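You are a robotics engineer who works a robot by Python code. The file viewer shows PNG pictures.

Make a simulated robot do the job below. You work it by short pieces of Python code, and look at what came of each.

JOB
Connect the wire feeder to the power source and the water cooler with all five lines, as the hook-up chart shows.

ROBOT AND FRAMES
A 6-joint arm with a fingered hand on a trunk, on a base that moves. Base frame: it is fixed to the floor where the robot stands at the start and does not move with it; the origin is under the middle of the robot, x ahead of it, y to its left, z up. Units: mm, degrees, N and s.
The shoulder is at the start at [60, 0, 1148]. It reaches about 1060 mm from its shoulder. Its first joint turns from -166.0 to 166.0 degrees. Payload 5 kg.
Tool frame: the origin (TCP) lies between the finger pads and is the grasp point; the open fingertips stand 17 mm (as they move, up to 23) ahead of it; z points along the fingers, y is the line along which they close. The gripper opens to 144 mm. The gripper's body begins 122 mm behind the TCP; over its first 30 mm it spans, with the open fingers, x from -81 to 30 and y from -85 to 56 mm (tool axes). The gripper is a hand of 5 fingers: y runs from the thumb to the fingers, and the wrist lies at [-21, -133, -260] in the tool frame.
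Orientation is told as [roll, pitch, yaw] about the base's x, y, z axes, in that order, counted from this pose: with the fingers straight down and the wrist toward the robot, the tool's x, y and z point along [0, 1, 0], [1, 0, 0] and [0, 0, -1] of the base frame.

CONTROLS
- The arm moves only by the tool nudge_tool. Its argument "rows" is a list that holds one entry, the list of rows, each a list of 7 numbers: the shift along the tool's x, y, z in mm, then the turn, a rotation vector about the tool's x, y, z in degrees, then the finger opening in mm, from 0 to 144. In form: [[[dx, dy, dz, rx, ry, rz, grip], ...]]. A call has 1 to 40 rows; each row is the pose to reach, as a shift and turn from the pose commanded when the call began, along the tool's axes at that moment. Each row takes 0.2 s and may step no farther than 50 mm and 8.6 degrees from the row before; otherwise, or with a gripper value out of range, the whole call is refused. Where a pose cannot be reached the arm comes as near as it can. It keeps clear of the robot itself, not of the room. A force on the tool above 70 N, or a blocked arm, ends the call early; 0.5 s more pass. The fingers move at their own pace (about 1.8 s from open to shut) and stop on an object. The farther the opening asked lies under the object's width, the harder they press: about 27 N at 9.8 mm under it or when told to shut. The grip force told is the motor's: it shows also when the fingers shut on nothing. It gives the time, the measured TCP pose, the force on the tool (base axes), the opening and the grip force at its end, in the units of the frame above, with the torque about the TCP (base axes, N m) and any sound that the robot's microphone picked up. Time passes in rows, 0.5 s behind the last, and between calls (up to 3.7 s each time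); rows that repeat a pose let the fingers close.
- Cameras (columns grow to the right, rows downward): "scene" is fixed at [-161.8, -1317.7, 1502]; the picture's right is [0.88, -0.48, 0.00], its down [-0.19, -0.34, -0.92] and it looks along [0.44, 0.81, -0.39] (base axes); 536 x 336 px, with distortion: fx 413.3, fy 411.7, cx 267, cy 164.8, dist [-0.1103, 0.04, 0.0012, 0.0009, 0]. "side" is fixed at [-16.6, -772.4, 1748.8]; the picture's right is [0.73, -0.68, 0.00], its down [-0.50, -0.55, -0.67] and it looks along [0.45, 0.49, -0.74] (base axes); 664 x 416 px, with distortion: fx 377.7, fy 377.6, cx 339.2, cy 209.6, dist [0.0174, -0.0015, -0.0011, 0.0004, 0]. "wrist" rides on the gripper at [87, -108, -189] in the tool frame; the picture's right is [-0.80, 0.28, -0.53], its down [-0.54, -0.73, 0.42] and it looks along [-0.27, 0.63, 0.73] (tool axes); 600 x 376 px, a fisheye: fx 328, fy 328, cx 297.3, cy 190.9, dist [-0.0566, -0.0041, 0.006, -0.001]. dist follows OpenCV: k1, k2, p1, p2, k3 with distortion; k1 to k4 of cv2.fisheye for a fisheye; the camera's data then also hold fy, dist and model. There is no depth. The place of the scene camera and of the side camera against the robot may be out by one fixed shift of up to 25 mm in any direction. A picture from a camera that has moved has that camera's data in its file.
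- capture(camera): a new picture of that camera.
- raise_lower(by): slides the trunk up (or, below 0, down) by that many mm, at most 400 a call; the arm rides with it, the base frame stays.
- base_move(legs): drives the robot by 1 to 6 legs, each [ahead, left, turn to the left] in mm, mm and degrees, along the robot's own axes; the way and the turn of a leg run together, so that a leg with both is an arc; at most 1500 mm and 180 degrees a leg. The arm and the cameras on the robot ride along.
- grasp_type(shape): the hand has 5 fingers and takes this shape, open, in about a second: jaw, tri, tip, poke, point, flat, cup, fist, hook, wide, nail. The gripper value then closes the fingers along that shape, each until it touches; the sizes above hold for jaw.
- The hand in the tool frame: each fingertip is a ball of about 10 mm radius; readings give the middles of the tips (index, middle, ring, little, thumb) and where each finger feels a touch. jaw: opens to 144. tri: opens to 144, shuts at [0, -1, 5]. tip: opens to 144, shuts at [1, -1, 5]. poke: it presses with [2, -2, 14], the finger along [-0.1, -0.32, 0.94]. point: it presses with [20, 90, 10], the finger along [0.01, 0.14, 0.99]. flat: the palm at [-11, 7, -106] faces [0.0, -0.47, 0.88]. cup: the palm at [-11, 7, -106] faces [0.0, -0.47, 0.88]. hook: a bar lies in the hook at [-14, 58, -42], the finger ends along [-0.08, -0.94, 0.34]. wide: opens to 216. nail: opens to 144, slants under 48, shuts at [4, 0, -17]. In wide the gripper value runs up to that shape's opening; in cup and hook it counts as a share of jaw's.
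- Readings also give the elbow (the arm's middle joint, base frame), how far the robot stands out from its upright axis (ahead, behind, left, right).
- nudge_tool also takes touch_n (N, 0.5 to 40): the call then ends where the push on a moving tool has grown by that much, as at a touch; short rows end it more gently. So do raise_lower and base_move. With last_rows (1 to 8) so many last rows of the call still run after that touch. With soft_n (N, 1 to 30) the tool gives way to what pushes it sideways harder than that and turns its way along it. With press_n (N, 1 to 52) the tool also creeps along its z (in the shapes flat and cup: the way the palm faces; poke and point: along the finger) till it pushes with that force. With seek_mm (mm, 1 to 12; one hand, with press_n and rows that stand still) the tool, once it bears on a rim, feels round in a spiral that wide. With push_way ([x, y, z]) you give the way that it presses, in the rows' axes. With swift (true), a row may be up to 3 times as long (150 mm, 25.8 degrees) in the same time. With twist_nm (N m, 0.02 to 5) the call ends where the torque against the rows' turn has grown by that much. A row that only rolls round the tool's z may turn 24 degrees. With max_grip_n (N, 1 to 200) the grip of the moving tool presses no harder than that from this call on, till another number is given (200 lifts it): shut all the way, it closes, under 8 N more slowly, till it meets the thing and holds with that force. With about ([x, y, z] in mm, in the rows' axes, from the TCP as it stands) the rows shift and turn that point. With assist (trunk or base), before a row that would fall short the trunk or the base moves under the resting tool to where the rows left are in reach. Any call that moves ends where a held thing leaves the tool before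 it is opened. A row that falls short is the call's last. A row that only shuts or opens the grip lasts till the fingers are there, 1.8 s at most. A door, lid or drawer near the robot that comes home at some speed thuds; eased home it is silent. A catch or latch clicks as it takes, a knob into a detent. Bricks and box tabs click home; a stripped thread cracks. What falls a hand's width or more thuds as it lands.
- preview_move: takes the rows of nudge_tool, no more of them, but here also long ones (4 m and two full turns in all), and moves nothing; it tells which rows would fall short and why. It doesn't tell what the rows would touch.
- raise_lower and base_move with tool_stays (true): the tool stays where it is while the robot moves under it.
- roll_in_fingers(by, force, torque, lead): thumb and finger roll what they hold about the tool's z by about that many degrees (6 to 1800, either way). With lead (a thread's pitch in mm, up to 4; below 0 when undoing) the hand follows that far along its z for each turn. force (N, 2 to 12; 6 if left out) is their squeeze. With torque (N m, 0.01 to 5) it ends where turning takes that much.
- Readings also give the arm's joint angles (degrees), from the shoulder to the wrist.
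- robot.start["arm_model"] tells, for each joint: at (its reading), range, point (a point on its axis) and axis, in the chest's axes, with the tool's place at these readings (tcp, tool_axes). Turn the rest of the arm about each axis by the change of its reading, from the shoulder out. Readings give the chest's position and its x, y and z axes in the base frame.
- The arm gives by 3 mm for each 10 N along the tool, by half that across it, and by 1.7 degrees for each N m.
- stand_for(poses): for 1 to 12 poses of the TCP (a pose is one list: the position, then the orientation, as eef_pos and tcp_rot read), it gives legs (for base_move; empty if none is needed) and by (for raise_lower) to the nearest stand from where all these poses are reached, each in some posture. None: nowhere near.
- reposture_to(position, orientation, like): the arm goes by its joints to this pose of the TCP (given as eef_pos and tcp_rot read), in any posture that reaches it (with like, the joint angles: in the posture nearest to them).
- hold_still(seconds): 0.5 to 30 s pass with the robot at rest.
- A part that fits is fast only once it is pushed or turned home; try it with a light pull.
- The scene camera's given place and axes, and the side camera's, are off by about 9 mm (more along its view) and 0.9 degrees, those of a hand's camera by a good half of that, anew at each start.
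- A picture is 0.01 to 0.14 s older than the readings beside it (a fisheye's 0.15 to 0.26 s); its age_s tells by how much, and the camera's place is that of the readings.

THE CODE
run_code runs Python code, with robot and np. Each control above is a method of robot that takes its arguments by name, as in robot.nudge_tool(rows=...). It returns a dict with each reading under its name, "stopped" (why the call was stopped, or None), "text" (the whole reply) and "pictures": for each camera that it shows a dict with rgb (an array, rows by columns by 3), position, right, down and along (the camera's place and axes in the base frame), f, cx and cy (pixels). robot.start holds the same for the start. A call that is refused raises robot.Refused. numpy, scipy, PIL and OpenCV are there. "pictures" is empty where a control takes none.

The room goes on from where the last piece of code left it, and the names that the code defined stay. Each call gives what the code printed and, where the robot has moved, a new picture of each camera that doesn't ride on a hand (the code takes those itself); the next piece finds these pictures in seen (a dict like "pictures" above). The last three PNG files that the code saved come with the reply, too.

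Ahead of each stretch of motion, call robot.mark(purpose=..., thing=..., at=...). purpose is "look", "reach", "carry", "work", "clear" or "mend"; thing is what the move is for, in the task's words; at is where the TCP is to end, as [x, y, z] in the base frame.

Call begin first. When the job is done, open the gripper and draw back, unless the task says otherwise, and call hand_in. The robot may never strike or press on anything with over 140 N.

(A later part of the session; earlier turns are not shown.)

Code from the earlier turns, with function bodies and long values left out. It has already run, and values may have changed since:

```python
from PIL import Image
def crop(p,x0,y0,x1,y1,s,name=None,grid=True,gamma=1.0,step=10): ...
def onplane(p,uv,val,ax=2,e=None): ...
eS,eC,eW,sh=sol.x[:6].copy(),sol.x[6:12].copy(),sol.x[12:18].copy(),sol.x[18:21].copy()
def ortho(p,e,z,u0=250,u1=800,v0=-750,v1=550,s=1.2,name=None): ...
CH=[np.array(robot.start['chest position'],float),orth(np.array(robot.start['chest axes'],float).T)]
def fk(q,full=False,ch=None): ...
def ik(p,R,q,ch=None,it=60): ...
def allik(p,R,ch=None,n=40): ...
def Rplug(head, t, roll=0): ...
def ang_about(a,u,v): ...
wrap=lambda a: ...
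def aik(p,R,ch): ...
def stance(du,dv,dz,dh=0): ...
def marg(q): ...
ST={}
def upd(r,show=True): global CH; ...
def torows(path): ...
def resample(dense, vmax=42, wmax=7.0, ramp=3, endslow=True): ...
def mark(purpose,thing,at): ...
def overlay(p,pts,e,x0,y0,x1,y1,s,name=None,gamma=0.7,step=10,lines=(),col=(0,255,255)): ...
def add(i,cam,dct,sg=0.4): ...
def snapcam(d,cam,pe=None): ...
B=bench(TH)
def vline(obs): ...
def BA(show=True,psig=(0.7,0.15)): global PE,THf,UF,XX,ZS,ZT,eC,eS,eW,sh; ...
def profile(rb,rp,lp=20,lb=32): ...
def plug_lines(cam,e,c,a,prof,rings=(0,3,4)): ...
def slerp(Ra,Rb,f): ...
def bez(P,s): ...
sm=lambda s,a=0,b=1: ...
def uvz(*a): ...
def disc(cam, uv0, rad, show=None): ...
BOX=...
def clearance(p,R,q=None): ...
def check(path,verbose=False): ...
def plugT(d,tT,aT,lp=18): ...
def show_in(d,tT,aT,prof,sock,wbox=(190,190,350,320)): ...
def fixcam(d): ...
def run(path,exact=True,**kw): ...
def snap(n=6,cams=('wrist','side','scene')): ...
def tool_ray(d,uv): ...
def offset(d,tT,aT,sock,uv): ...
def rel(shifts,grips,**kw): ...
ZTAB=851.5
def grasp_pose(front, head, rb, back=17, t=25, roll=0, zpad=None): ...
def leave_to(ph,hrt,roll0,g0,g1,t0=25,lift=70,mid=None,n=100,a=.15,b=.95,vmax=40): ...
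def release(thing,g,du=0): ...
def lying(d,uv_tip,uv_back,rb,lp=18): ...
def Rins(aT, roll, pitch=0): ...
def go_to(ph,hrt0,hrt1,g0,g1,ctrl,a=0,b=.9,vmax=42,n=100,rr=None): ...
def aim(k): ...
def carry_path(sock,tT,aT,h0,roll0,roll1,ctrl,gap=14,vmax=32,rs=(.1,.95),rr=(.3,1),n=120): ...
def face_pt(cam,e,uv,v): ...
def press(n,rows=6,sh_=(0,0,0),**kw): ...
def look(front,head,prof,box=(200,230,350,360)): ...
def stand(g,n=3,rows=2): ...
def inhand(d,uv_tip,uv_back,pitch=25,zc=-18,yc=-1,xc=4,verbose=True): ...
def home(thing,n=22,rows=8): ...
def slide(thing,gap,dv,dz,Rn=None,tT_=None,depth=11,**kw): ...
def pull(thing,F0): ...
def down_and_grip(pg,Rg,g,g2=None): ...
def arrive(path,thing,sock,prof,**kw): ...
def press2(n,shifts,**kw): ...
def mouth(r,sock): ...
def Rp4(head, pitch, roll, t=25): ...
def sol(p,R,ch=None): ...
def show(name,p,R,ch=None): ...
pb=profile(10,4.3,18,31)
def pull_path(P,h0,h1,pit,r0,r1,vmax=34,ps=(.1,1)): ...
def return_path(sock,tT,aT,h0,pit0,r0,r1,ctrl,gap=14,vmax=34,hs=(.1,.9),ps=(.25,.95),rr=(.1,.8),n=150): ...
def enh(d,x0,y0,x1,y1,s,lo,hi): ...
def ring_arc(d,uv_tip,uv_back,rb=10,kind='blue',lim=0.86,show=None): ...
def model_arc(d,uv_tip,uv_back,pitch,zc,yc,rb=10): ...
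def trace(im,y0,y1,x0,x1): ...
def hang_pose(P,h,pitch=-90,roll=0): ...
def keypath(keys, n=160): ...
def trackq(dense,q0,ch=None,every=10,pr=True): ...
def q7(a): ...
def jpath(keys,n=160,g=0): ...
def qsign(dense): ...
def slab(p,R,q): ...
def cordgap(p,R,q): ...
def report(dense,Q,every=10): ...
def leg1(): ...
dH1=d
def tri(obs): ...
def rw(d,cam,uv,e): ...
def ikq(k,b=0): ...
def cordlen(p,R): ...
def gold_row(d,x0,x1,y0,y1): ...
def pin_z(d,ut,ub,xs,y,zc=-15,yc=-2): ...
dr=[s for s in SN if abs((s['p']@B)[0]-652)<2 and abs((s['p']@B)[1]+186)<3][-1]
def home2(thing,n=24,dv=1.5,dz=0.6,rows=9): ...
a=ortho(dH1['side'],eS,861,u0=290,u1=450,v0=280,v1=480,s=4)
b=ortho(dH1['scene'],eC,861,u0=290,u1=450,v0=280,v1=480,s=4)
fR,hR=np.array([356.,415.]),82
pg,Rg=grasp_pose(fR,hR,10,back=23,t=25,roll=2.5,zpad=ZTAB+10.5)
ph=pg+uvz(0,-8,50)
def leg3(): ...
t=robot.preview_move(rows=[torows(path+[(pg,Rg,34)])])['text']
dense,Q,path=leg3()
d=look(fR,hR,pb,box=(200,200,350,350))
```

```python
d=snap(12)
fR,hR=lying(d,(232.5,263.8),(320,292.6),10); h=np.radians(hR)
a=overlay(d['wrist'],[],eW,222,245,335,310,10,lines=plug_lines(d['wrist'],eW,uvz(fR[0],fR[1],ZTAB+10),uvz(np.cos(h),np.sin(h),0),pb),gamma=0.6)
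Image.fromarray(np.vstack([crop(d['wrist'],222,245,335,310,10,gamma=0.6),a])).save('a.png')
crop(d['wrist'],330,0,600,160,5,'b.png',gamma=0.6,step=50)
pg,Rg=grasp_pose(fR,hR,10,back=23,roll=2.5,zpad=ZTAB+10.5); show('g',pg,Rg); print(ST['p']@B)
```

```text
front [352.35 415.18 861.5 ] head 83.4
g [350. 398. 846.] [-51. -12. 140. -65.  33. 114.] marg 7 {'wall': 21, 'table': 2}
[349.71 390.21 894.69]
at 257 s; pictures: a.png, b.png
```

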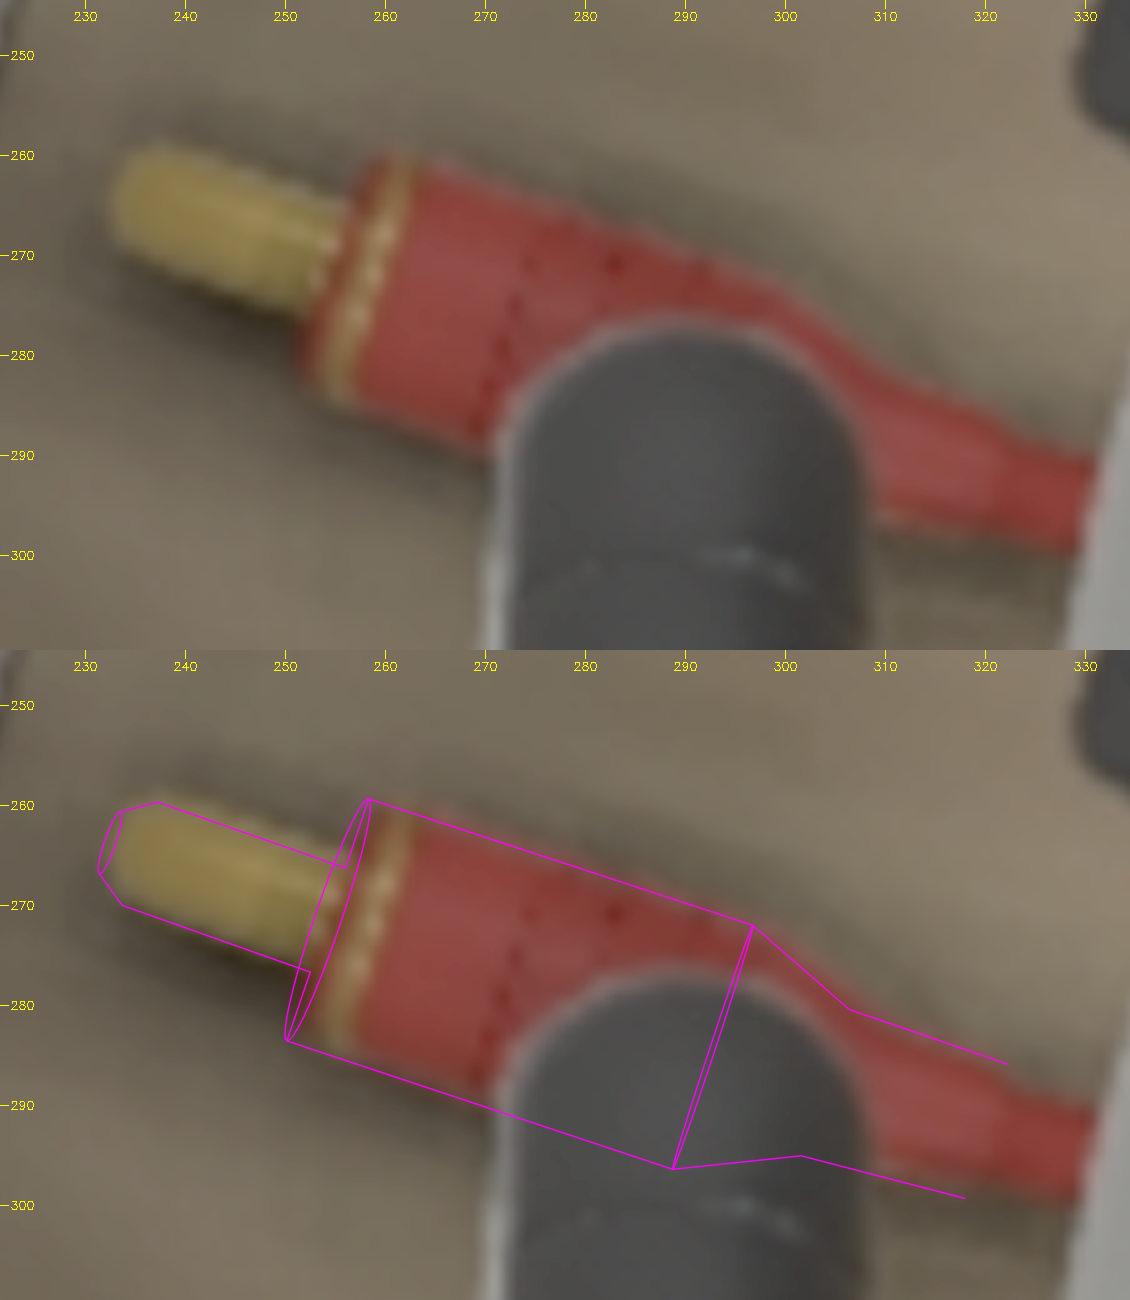

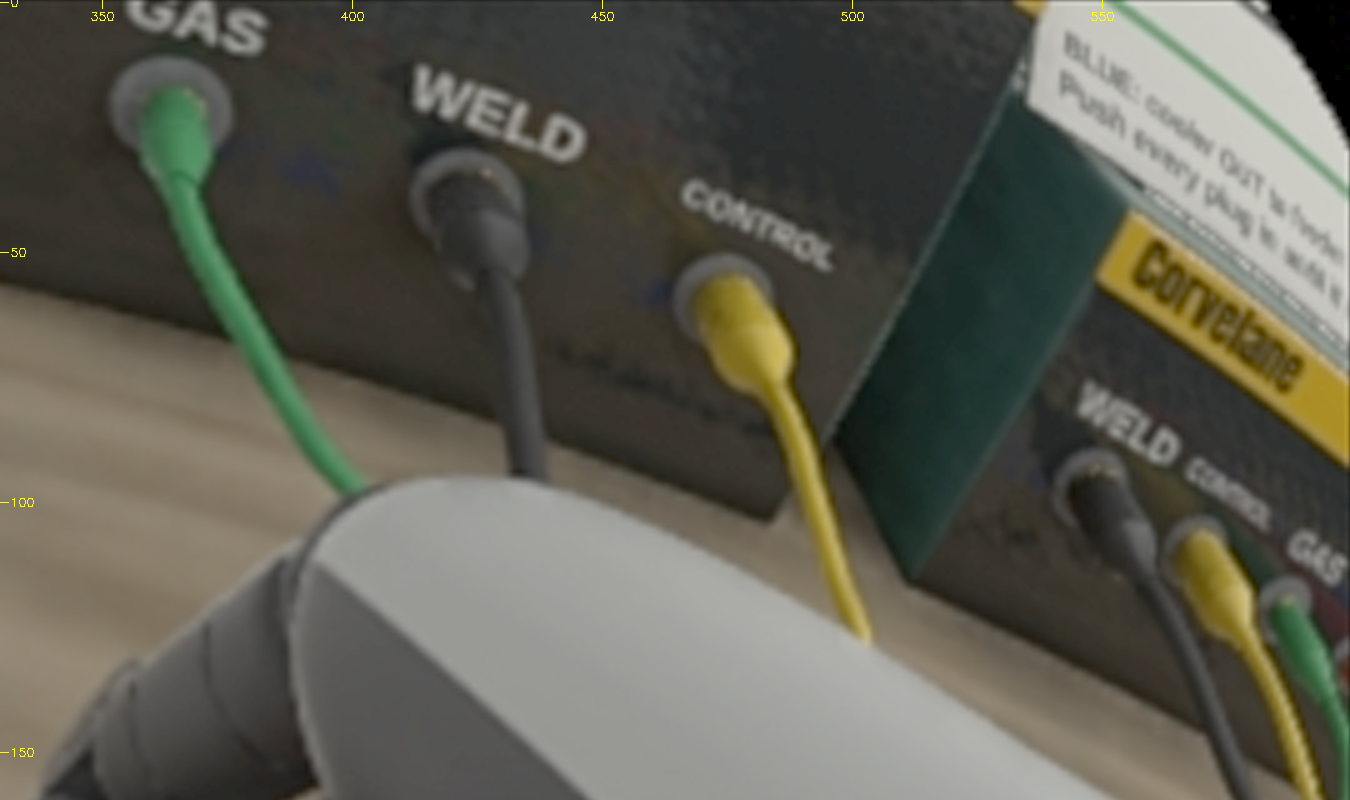

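```python
pg,Rg=grasp_pose(fR,hR+1.5,10,back=24,roll=2.5,zpad=ZTAB+10.6)
mark('reach','red line, left plug',pg)
d=down_and_grip(pg,Rg,34,32); d0r2=d
```

```text
rows 9 ik err 0.0 margin 6 maxstep 4 end q [-50. -12. 141. -64.  31. 112.] {'wall': 25, 'table': 2}
t 260.3 uvz [350.64 395.75 844.6 ] q [-50. -12. 140. -64.  31. 112.] F(uvz) [-0.95  0.25  1.4 ] M [-0.02  0.01  0.02] w 13.3 gf 11.9 chestz 947.0  
    {'mean force': [0.16, 0.0, 0.21], 'touch': [[4.4, 9.3, -15.2], None, None, None, [2.9, -12.3, -17.3]], "joints allow a turn about the tool's z of": [190.0, -20.0]}
    read-aim [-0.14 -0.86 -1.23]
[4.8, 16.4, -16.4] [2.5, -19.3, -18.0] [ 9.87 11.94]
at 260 s; pictures: scene, side, a.png
```

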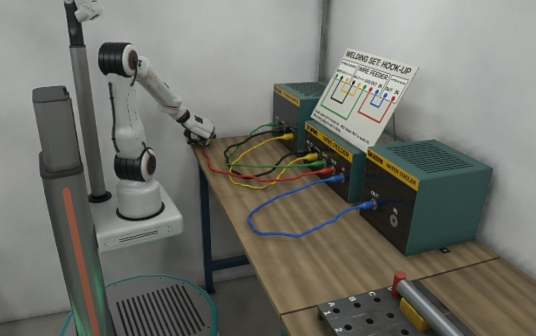

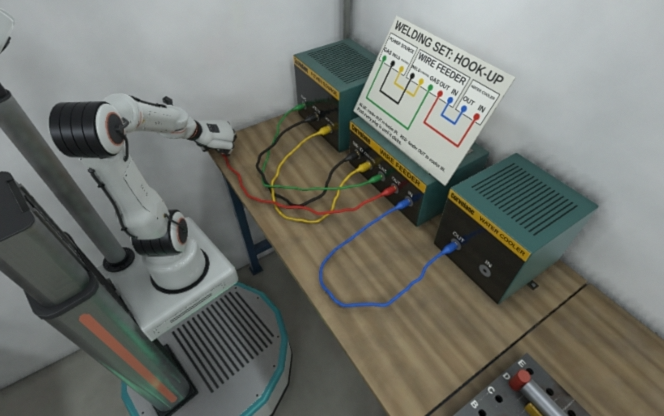

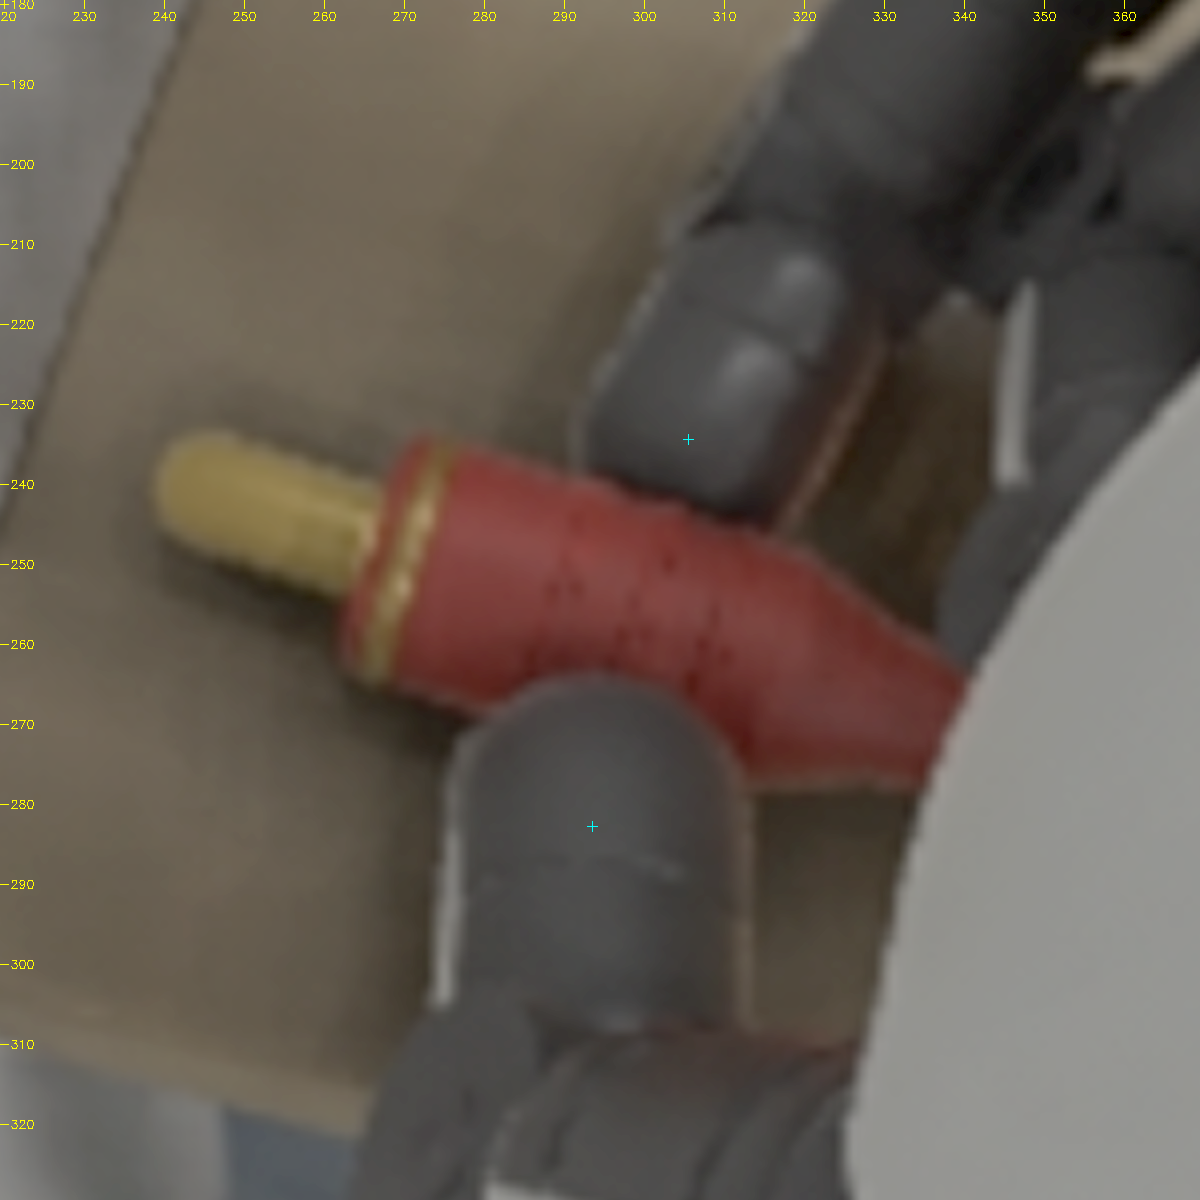

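```python
for zc in(-15,-16,-17):
    tT,aT=inhand(d,(238.5,239.6),(337.5,271),pitch=25,zc=zc,yc=-1.4); print((d['p']+d['R']@tT)@B)
print(ring_arc(d,(238.5,239.6),(337.5,271),kind='red')[0],model_arc(d,(238.5,239.6),(337.5,271),25,-16,-1.4))
tT,aT=inhand(d,(238.5,239.3),(337.5,271),pitch=24,zc=-16.3,yc=-1.4)
Re=Rins(aT,10); pe=aim('cI')-14*B[:,0]-Re@tT; qe=aik(pe,Re,CH)[0]; qp=aik(pe+uvz(-45,0,35),Re,CH)[0]
p0,Ra=ST['p'].copy(),ST['R'].copy()
keys=[aik(p0,Ra,CH)[0],aik(p0+uvz(3,-6,45),Ra,CH)[0],ikq((440,325,1010,63,3,8)),ikq((560,160,1130,26,8,14)),ikq((620,-70,1215,3,10,16)),ikq((605,-330,1215,-3,18,14)),ikq((590,-520,1080,-2,10,11)),qp,qe]
dense,Q=jpath(keys,260); report(dense,Q,13)
print([int(np.linalg.norm((p+R@(tT-71*aT))@B-[650,-191,926])) for p,R,g in dense[::13]])
path=resample(dense,vmax=40,wmax=7.2); print(len(path)); print(robot.preview_move(rows=[torows(path)])['text'])
```

```text
tip [39.61 -2.67  1.89] axis [ 0.91 -0.02  0.42] yaw -1.4 at pinch [  4.    -1.7  -14.72]
[352.13 433.1  860.29]
tip [39.75 -3.    1.26] axis [ 0.91 -0.02  0.42] yaw -1.4 at pinch [  4.    -2.02 -15.41]
[351.82 432.99 860.94]
tip [39.9  -3.33  0.63] axis [ 0.91 -0.02  0.42] yaw -1.4 at pinch [  4.    -2.34 -16.11]
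[351.51 432.88 861.58]
[33.39 -0.01 -0.13] -1.1752749612093911
tip [40.04 -3.27  0.37] axis [ 0.91 -0.03  0.41] yaw -1.8 at pinch [  4.    -2.06 -15.68]
[351. 396. 845.] [-50. -12. 141. -64.  31. 112.] nose h   85 p    0 fing [-0.   0.4 -0.9] slab 0 cord 661 {'wall': 25}
[350. 393. 873.] [-50. -16. 139. -57.  33. 102.] nose h   86 p    0 fing [-0.   0.4 -0.9] slab 27 cord 657 {'wall': 30}
[358. 388. 897.] [-49. -18. 137. -52.  37.  95.] nose h   84 p    0 fing [ 0.   0.4 -0.9] slab 51 cord 657 {'wall': 32}
[389. 370. 934.] [-45. -19. 132. -48.  44.  89.] nose h   76 p    1 fing [ 0.   0.4 -0.9] slab 87 cord 659 {'wall': 42}
[430. 341. 981.] [-39. -19. 125. -45.  52.  85.] nose h   66 p    2 fing [ 0.1  0.5 -0.9] slab 133 cord 663 {}
[ 472.  303. 1025.] [-33. -19. 119. -45.  60.  85.] nose h   55 p    4 fing [ 0.2  0.5 -0.9] slab 173 cord 642 {}
[ 515.  250. 1064.] [-26. -17. 112. -46.  67.  86.] nose h   42 p    6 fing [ 0.3  0.5 -0.8] slab 209 cord 602 {}
[ 553.  189. 1102.] [-18. -15. 106. -47.  73.  87.] nose h   30 p    7 fing [ 0.4  0.4 -0.8] slab 243 cord 561 {}
[ 586.  125. 1140.] [-10. -13.  99. -47.  77.  86.] nose h   20 p    9 fing [ 0.4  0.4 -0.8] slab 277 cord 525 {}
[ 613.   53. 1179.] [ -1. -10.  91. -46.  81.  82.] nose h   12 p   11 fing [ 0.5  0.4 -0.8] slab 313 cord 488 {}
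[ 627.  -23. 1201.] [  8.  -7.  85. -45.  83.  77.] nose h    6 p   11 fing [ 0.5  0.3 -0.8] slab 335 cord 448 {}
[ 627.  -95. 1197.] [ 16.  -5.  83. -43.  83.  73.] nose h    1 p    9 fing [ 0.6  0.3 -0.8] slab 333 cord 401 {}
[ 627. -159. 1194.] [ 24.  -4.  83. -38.  79.  69.] nose h   -1 p   10 fing [ 0.6  0.2 -0.8] slab 328 cord 359 {}
[ 627. -220. 1198.] [ 32.  -3.  82. -30.  73.  65.] nose h   -2 p   13 fing [ 0.6  0.2 -0.7] slab 328 cord 325 {}
[ 623. -280. 1204.] [ 40.  -1.  82. -23.  66.  60.] nose h   -3 p   17 fing [ 0.7  0.2 -0.7] slab 329 cord 298 {}
[ 613. -341. 1199.] [ 46.   1.  81. -18.  62.  55.] nose h   -3 p   18 fing [ 0.7  0.2 -0.7] slab 325 cord 276 {}
[ 602. -418. 1168.] [ 53.   7.  78. -14.  58.  48.] nose h   -3 p   16 fing [ 0.7  0.1 -0.7] slab 298 cord 242 {}
[ 594. -491. 1110.] [ 58.  15.  74. -11.  56.  41.] nose h   -2 p   12 fing [ 0.6  0.1 -0.8] slab 247 cord 204 {}
[ 601. -526. 1036.] [ 59.  23.  71. -12.  54.  40.] nose h   -2 p    8 fing [ 0.5  0.2 -0.8] slab 178 cord 142 {}
[ 605. -545.  948.] [ 57.  31.  69. -22.  54.  44.] nose h   -2 p   -1 fing [ 0.4  0.1 -0.9] slab 99 cord 75 {}
[ 650. -545.  911.] [ 54.  38.  63. -24.  53.  48.] nose h   -2 p   -1 fing [ 0.4  0.1 -0.9] slab 62 cord 52 {'cooler': 45}
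[633, 629, 620, 592, 555, 516, 469, 424, 387, 357, 330, 300, 284, 287, 303, 323, 345, 368, 367, 365]
38
every row is in reach
fingertips at the last pose, as now bent (base frame): [[550.0, -660.0, 921.0], [511.0, -642.0, 978.0], [487.0, -633.0, 978.0], [469.0, -630.0, 979.0], [554.0, -626.0, 929.0]]
at 260 s; pictures: scene, side
```

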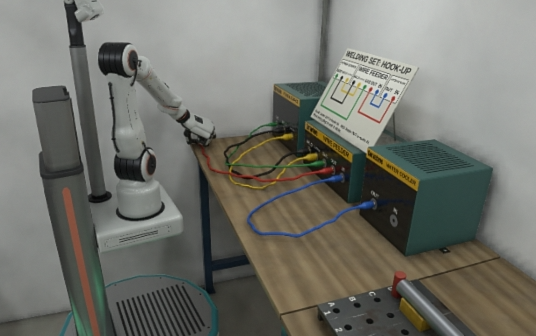

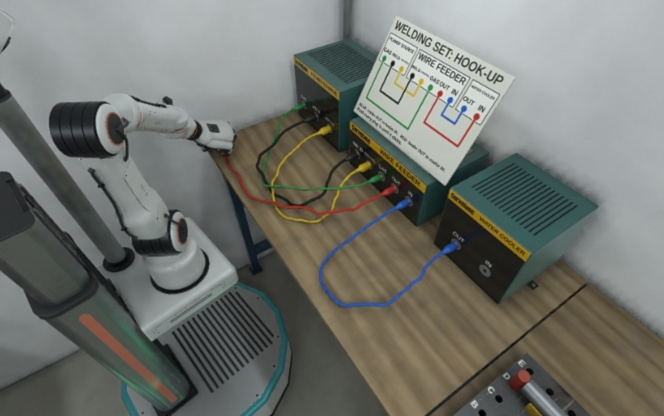

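```python
d=arrive(path,'red line, left plug to water cooler IN','cI',pb,max_grip_n=200)
```

```text
t 269.0 uvz [ 651.77 -545.92  907.  ] q [ 54.  38.  64. -24.  52.  48.] F(uvz) [-0.78  1.09 -0.1 ] M [ 0.04 -0.    0.03] w 12.9 gf 12.3 chestz 947.5  
    {'touch': [[4.9, 8.0, -15.2], None, None, None, [4.3, -11.0, -15.8]], "joints allow a turn about the tool's z of": [30.0, -30.0]}
    read-aim [ 1.27 -0.9  -3.7 ]
[[4.2, 14.6, -15.4], [-12.5, -3.1, -83.9], [-36.4, -4.7, -94.5], [-52.7, -7.2, -100.9], [5.8, -19.2, -17.5]]
at 269 s; pictures: scene, side, a.png, b.png, c.png
```

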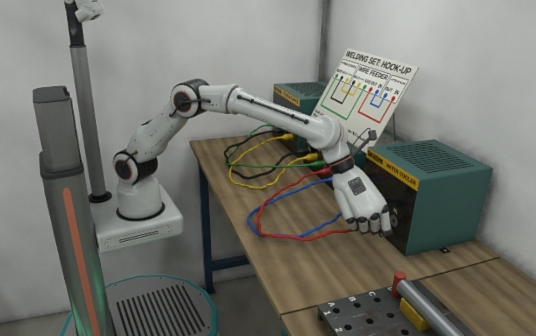

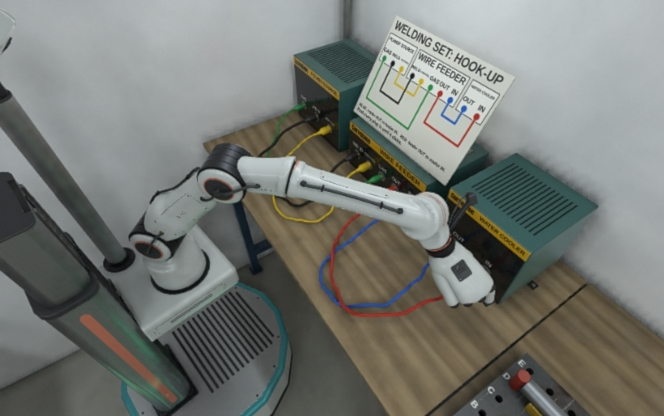

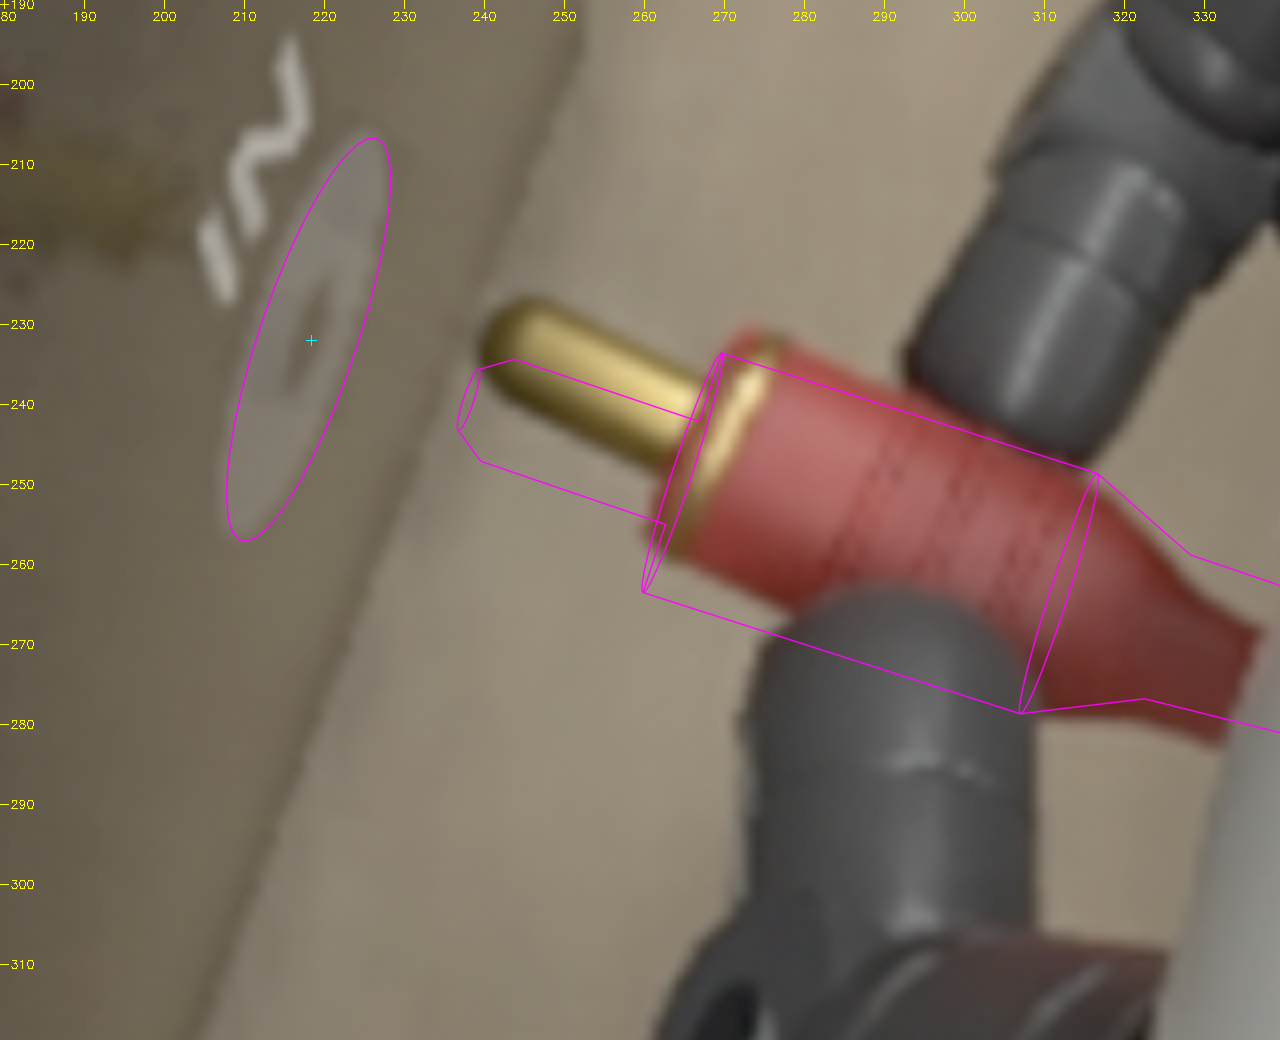

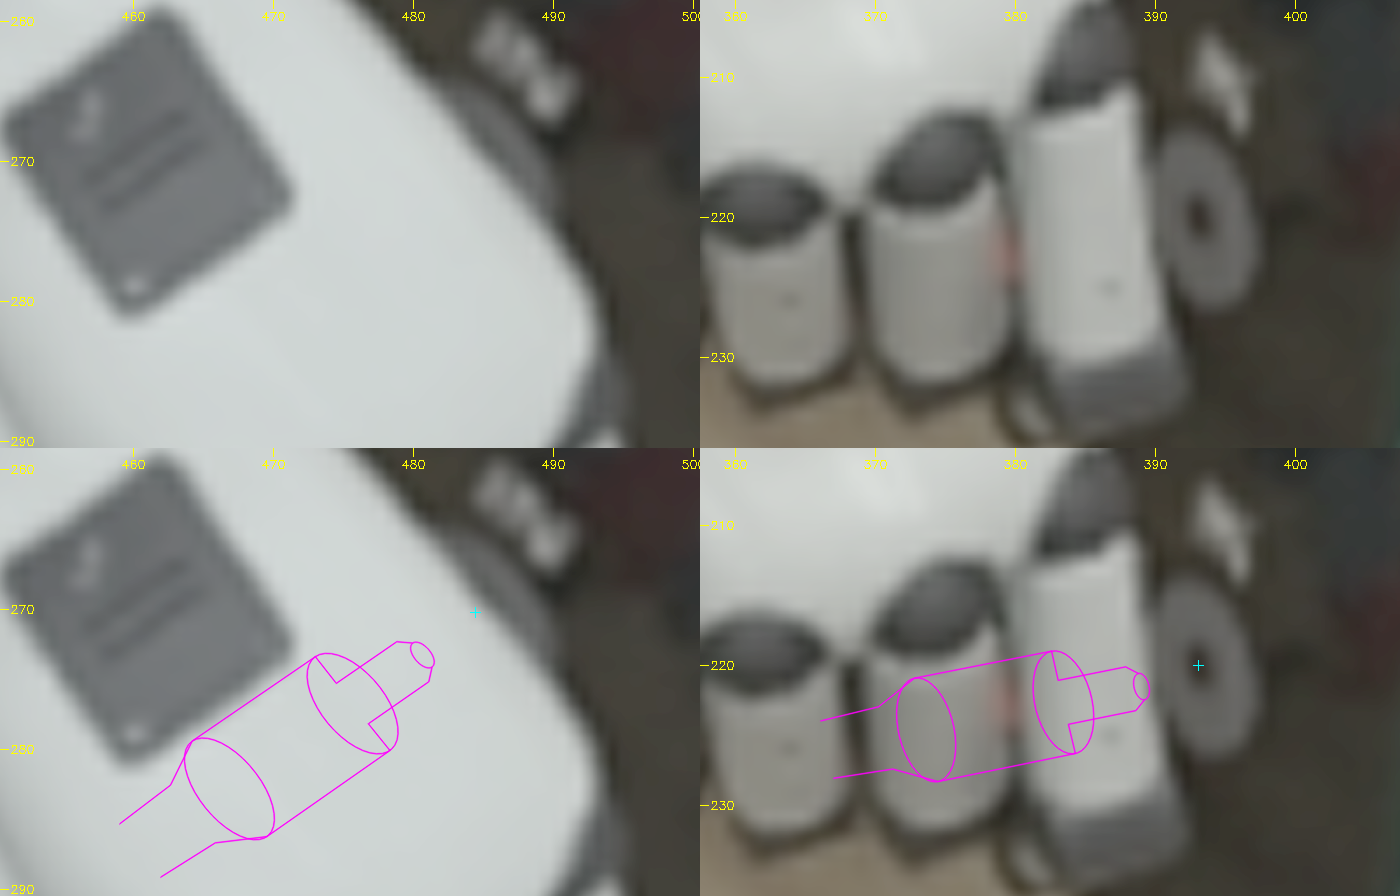

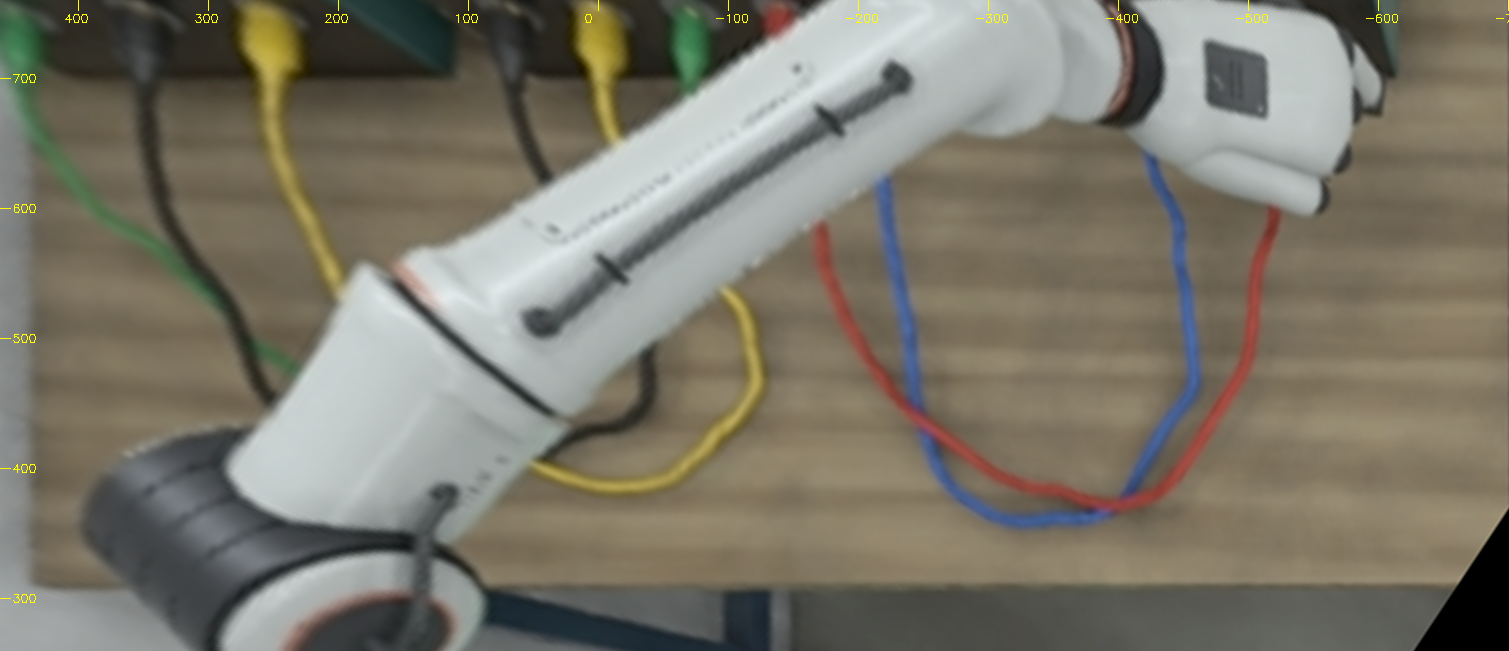

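```python
d=snap(14)
ut,ub=(239.8,231.3),(335,275.3)
print(ring_arc(d,ut,ub,kind='red')[0],[round(model_arc(d,ut,ub,pt,-16,-1.8),2) for pt in(20,25,30)])
for pt in(20,23,26):
    tT,aT=inhand(d,ut,ub,pitch=pt,zc=-15.8,yc=-1.8); offset(d,tT,aT,'cI',(217.8,231.0))
a=enh(d,196,198,256,268,11,45,110); Image.fromarray(a).save('a.png')
ims=[crop(x['wrist'],250,220,300,275,10,gamma=0.6) for x in(d0r2,d,dr)]; Image.fromarray(np.hstack(ims)).save('b.png'); print(ST['p']@B)
```

```text
[33.13 -0.03 -0.34] [np.float64(-0.75), np.float64(-2.26), np.float64(-3.74)]
tip [41.86  1.15 -2.09] axis [0.94 0.07 0.34] yaw 4.1 at pinch [  4.    -1.73 -15.87]
socket seen [ 702.48 -545.8   926.  ] model [ 701.88 -545.7   925.43] tip [ 689.23 -550.69  925.53] axis [ 0.99 -0.11  0.05] sock-tip [13.24  4.89  0.47]
tip [41.41  2.3   0.  ] axis [0.92 0.1  0.39] yaw 5.7 at pinch [  4.    -1.73 -15.87]
socket seen [ 702.48 -545.8   926.  ] model [ 701.88 -545.7   925.43] tip [ 689.65 -551.45  923.26] axis [ 0.99 -0.13 -0.  ] sock-tip [12.83  5.65  2.74]
tip [40.94  3.48  2.14] axis [0.89 0.13 0.43] yaw 7.2 at pinch [  4.    -1.73 -15.87]
socket seen [ 702.48 -545.8   926.  ] model [ 701.88 -545.7   925.43] tip [ 690.07 -552.23  920.93] axis [ 0.99 -0.14 -0.06] sock-tip [12.41  6.43  5.07]
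[ 651.95 -545.08  907.19]
at 269 s; pictures: a.png, b.png
```

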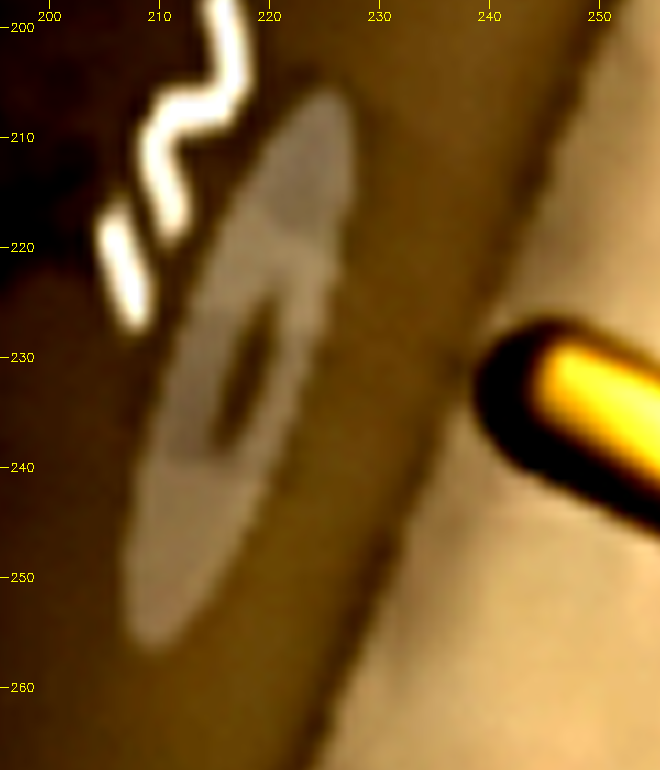

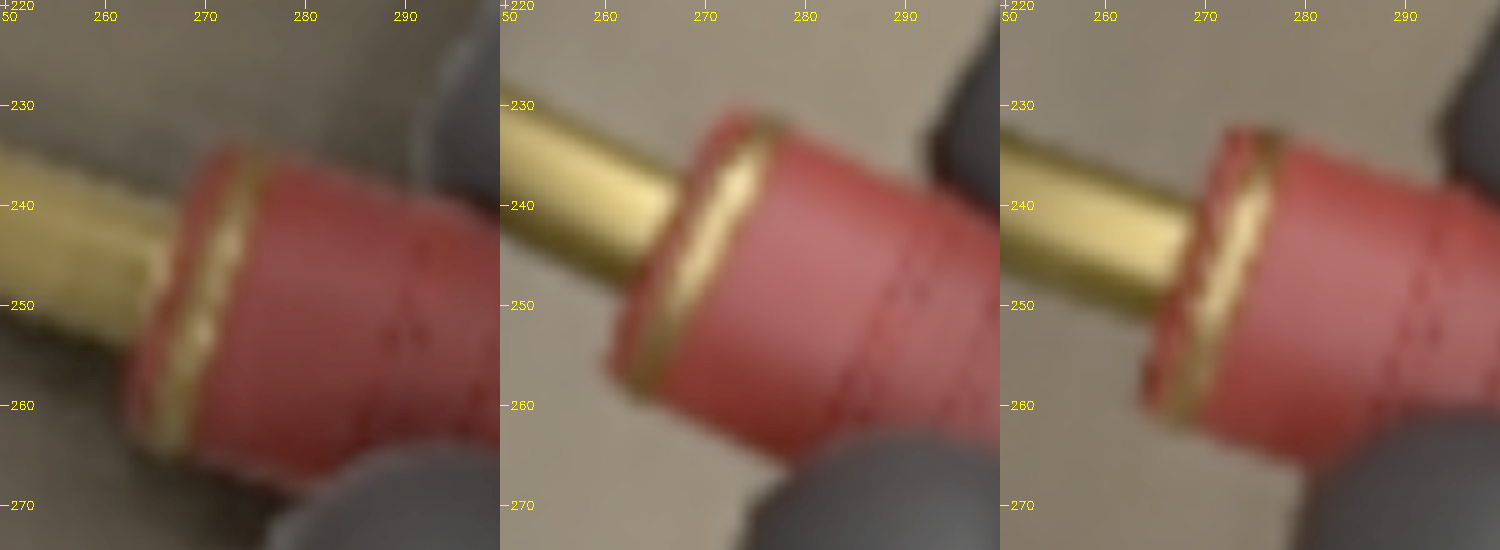

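```python
tT,aT=inhand(d,ut,ub,pitch=20.7,zc=-15.8,yc=-1.8); S=offset(d,tT,aT,'cI',(217.7,231.3))
Rn=Rins(aT,10); p0,Ra=ST['p'].copy(),ST['R'].copy(); T0=p0+Ra@tT
T1=S+uvz(-7.5,0.0,0.4)
path=[]
for f in(0.35,0.75,1):
    R=slerp(Ra,Rn,f); path.append((T0+(T1-T0)*f-R@tT,R,0))
check(path)
mark('work','red line, left plug into water cooler IN',path[-1][0]+uvz(25,0,0))
r=run(path,max_grip_n=27); print(r['fingertips'][0],r['fingertips'][4])
d=snap(16); show_in(d,tT,aT,pb,'cI',wbox=(190,190,350,320))
```

```text
tip [41.76  1.42 -1.61] axis [0.93 0.08 0.35] yaw 4.5 at pinch [  4.    -1.73 -15.87]
socket seen [ 702.46 -545.59  926.  ] model [ 701.88 -545.7   925.43] tip [ 689.33 -550.87  925.01] axis [ 0.99 -0.11  0.04] sock-tip [13.13  5.28  0.99]
rows 3 ik err 0.0 margin 57 maxstep 4 end q [ 54.  40.  59. -21.  56.  37.] {'cooler': 38, 'table': 61}
t 270.1 uvz [ 656.77 -543.69  910.5 ] q [ 54.  40.  59. -22.  56.  38.] F(uvz) [ 0.21 -0.07 -0.5 ] M [ 0.04 -0.01 -0.03] w 12.9 gf 12.3 chestz 947.4  
    {'touch': [[4.9, 8.1, -15.4], None, None, None, [4.4, -11.0, -16.6]], "joints allow a turn about the tool's z of": [30.0, -90.0]}
    read-aim [0.3  0.59 0.39]
[4.2, 14.6, -15.4] [5.8, -19.2, -17.5]
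at 270 s; pictures: scene, side, a.png, b.png
```

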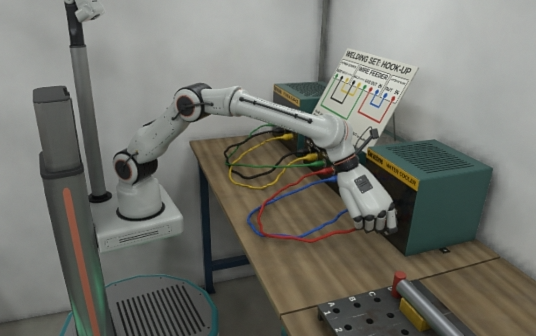

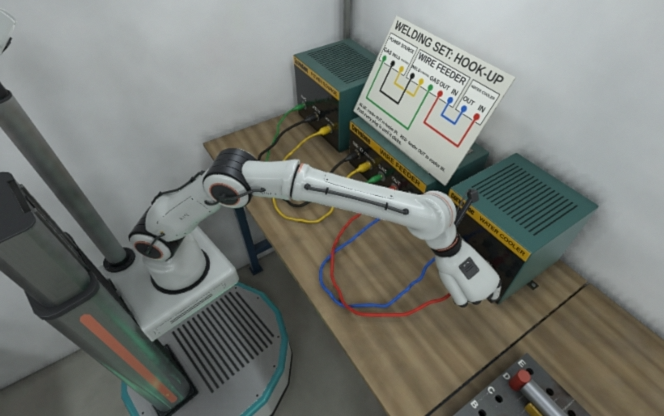

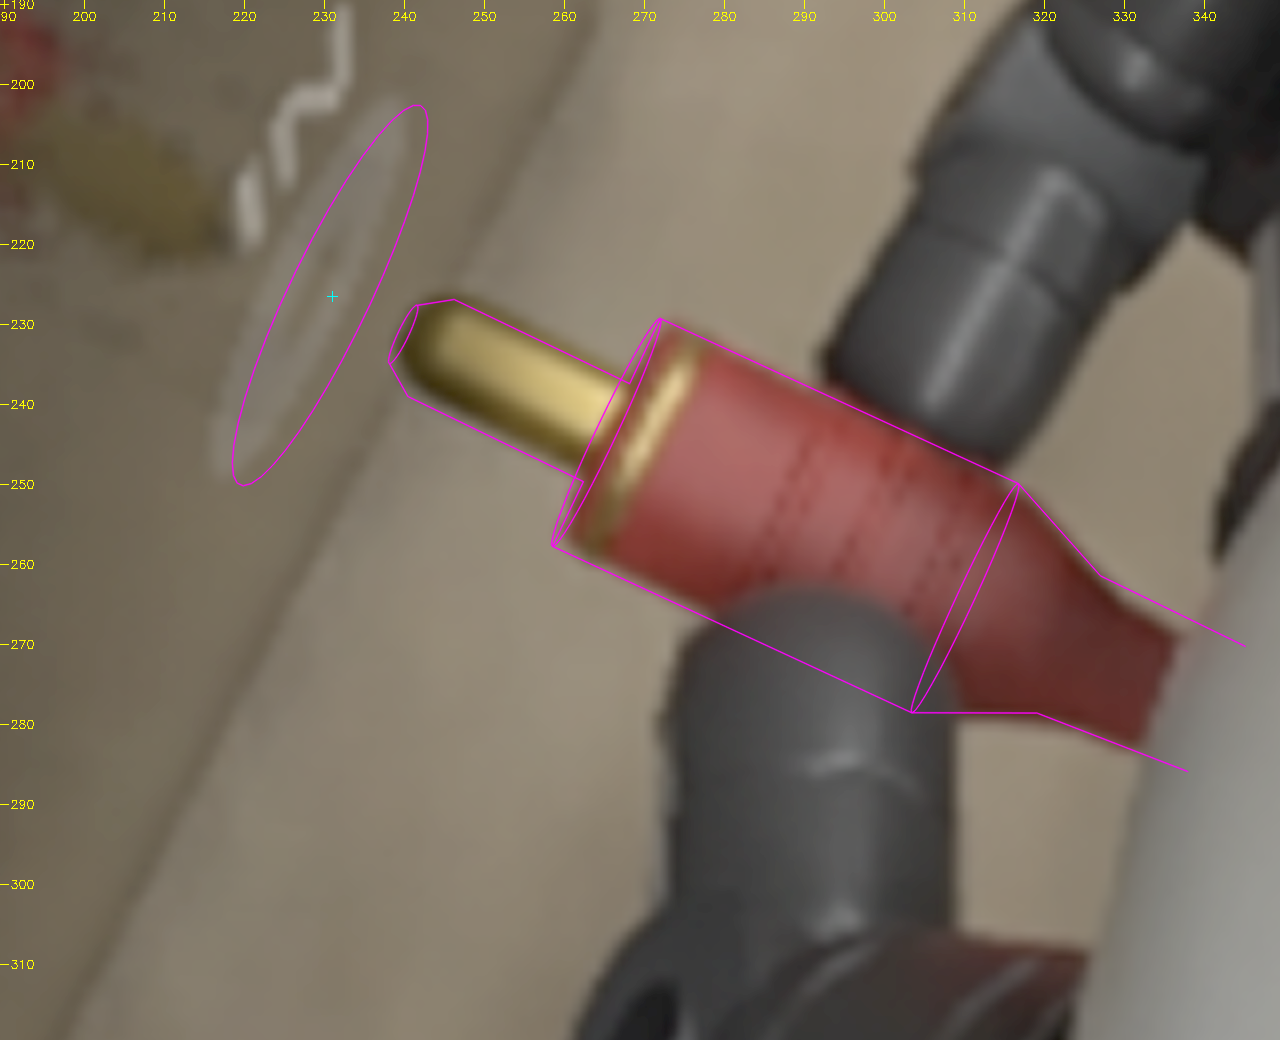

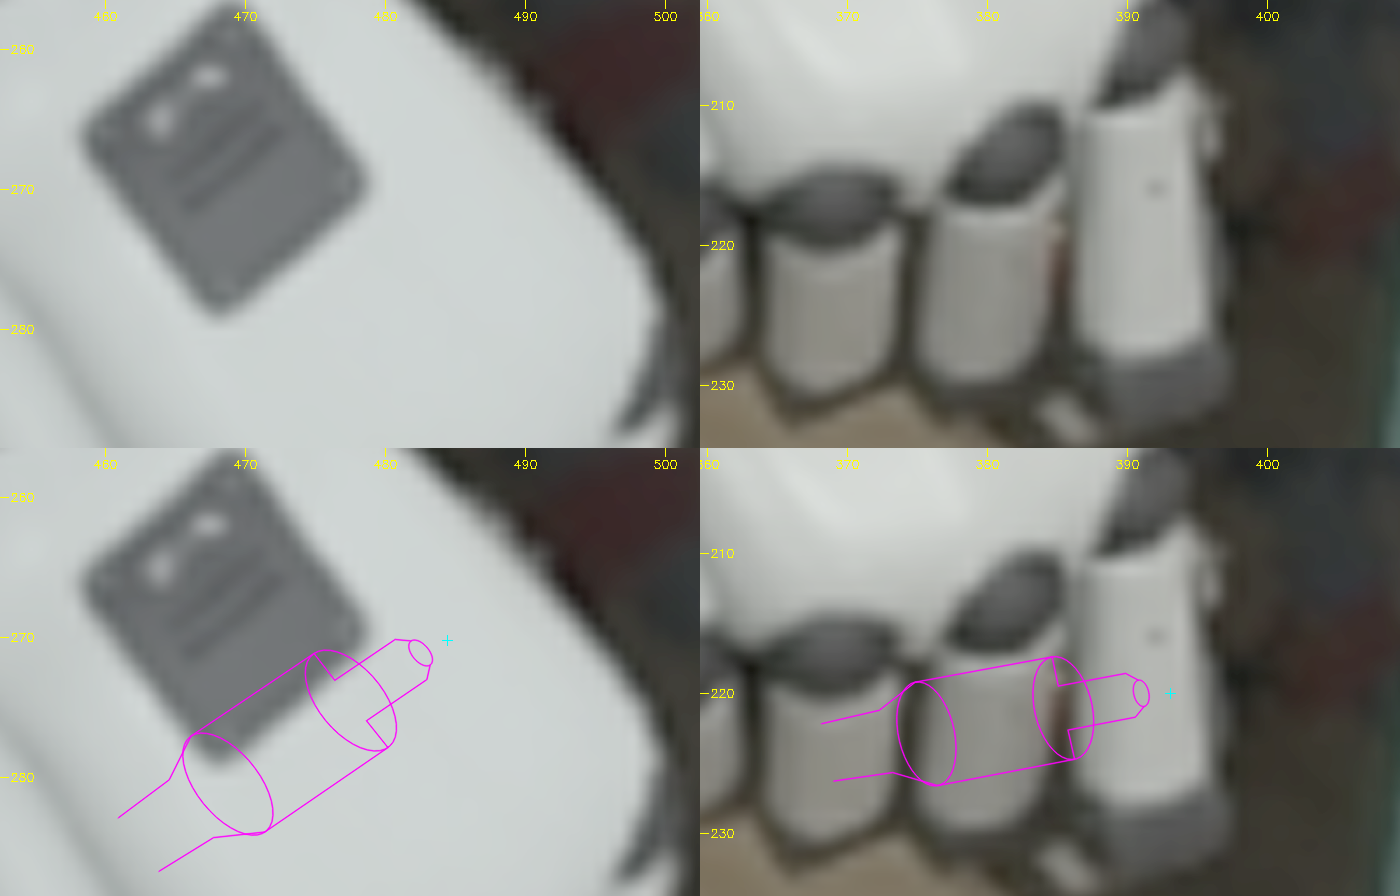

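```python
tT,aT=inhand(d,(239.6,231.2),(335,275.4),pitch=20.9,zc=-15.8,yc=-1.8); S=offset(d,tT,aT,'cI',(228.4,225.4))
e=(S-(d['p']+d['R']@tT))@B
ok=slide('red line, left plug into water cooler IN',e[0]-0.8,e[1],e[2]+0.6,depth=12,max_grip_n=200)
d=snap(10); show_in(d,tT,aT,pb,'cI',wbox=(190,190,350,320))
```

```text
tip [41.91  1.5  -1.36] axis [0.93 0.08 0.36] yaw 4.6 at pinch [  4.    -1.77 -15.83]
socket seen [ 703.65 -545.45  926.  ] model [ 701.88 -545.7   925.43] tip [ 695.39 -545.23  926.2 ] axis [ 1.   -0.   -0.01] sock-tip [ 8.26 -0.22 -0.2 ]
t 271.6 uvz [ 671.57 -547.47  909.5 ] q [ 53.  43.  54. -23.  59.  38.] F(uvz) [-3.77 -7.4  -3.6 ] M [ 0.2  -0.05 -0.24] w 12.9 gf 27.3 chestz 947.4  
    {'touch': [[10.7, 8.9, -11.9], None, None, None, [3.3, -10.5, -15.5]], "joints allow a turn about the tool's z of": [20.0, -90.0]}
    read-aim [-4.49 -3.42 -1.16]
    depth 7.5 ok [10.5, 15.3, -15.9] [5.3, -18.4, -18.2]
at 272 s; pictures: scene, side, a.png, b.png
```

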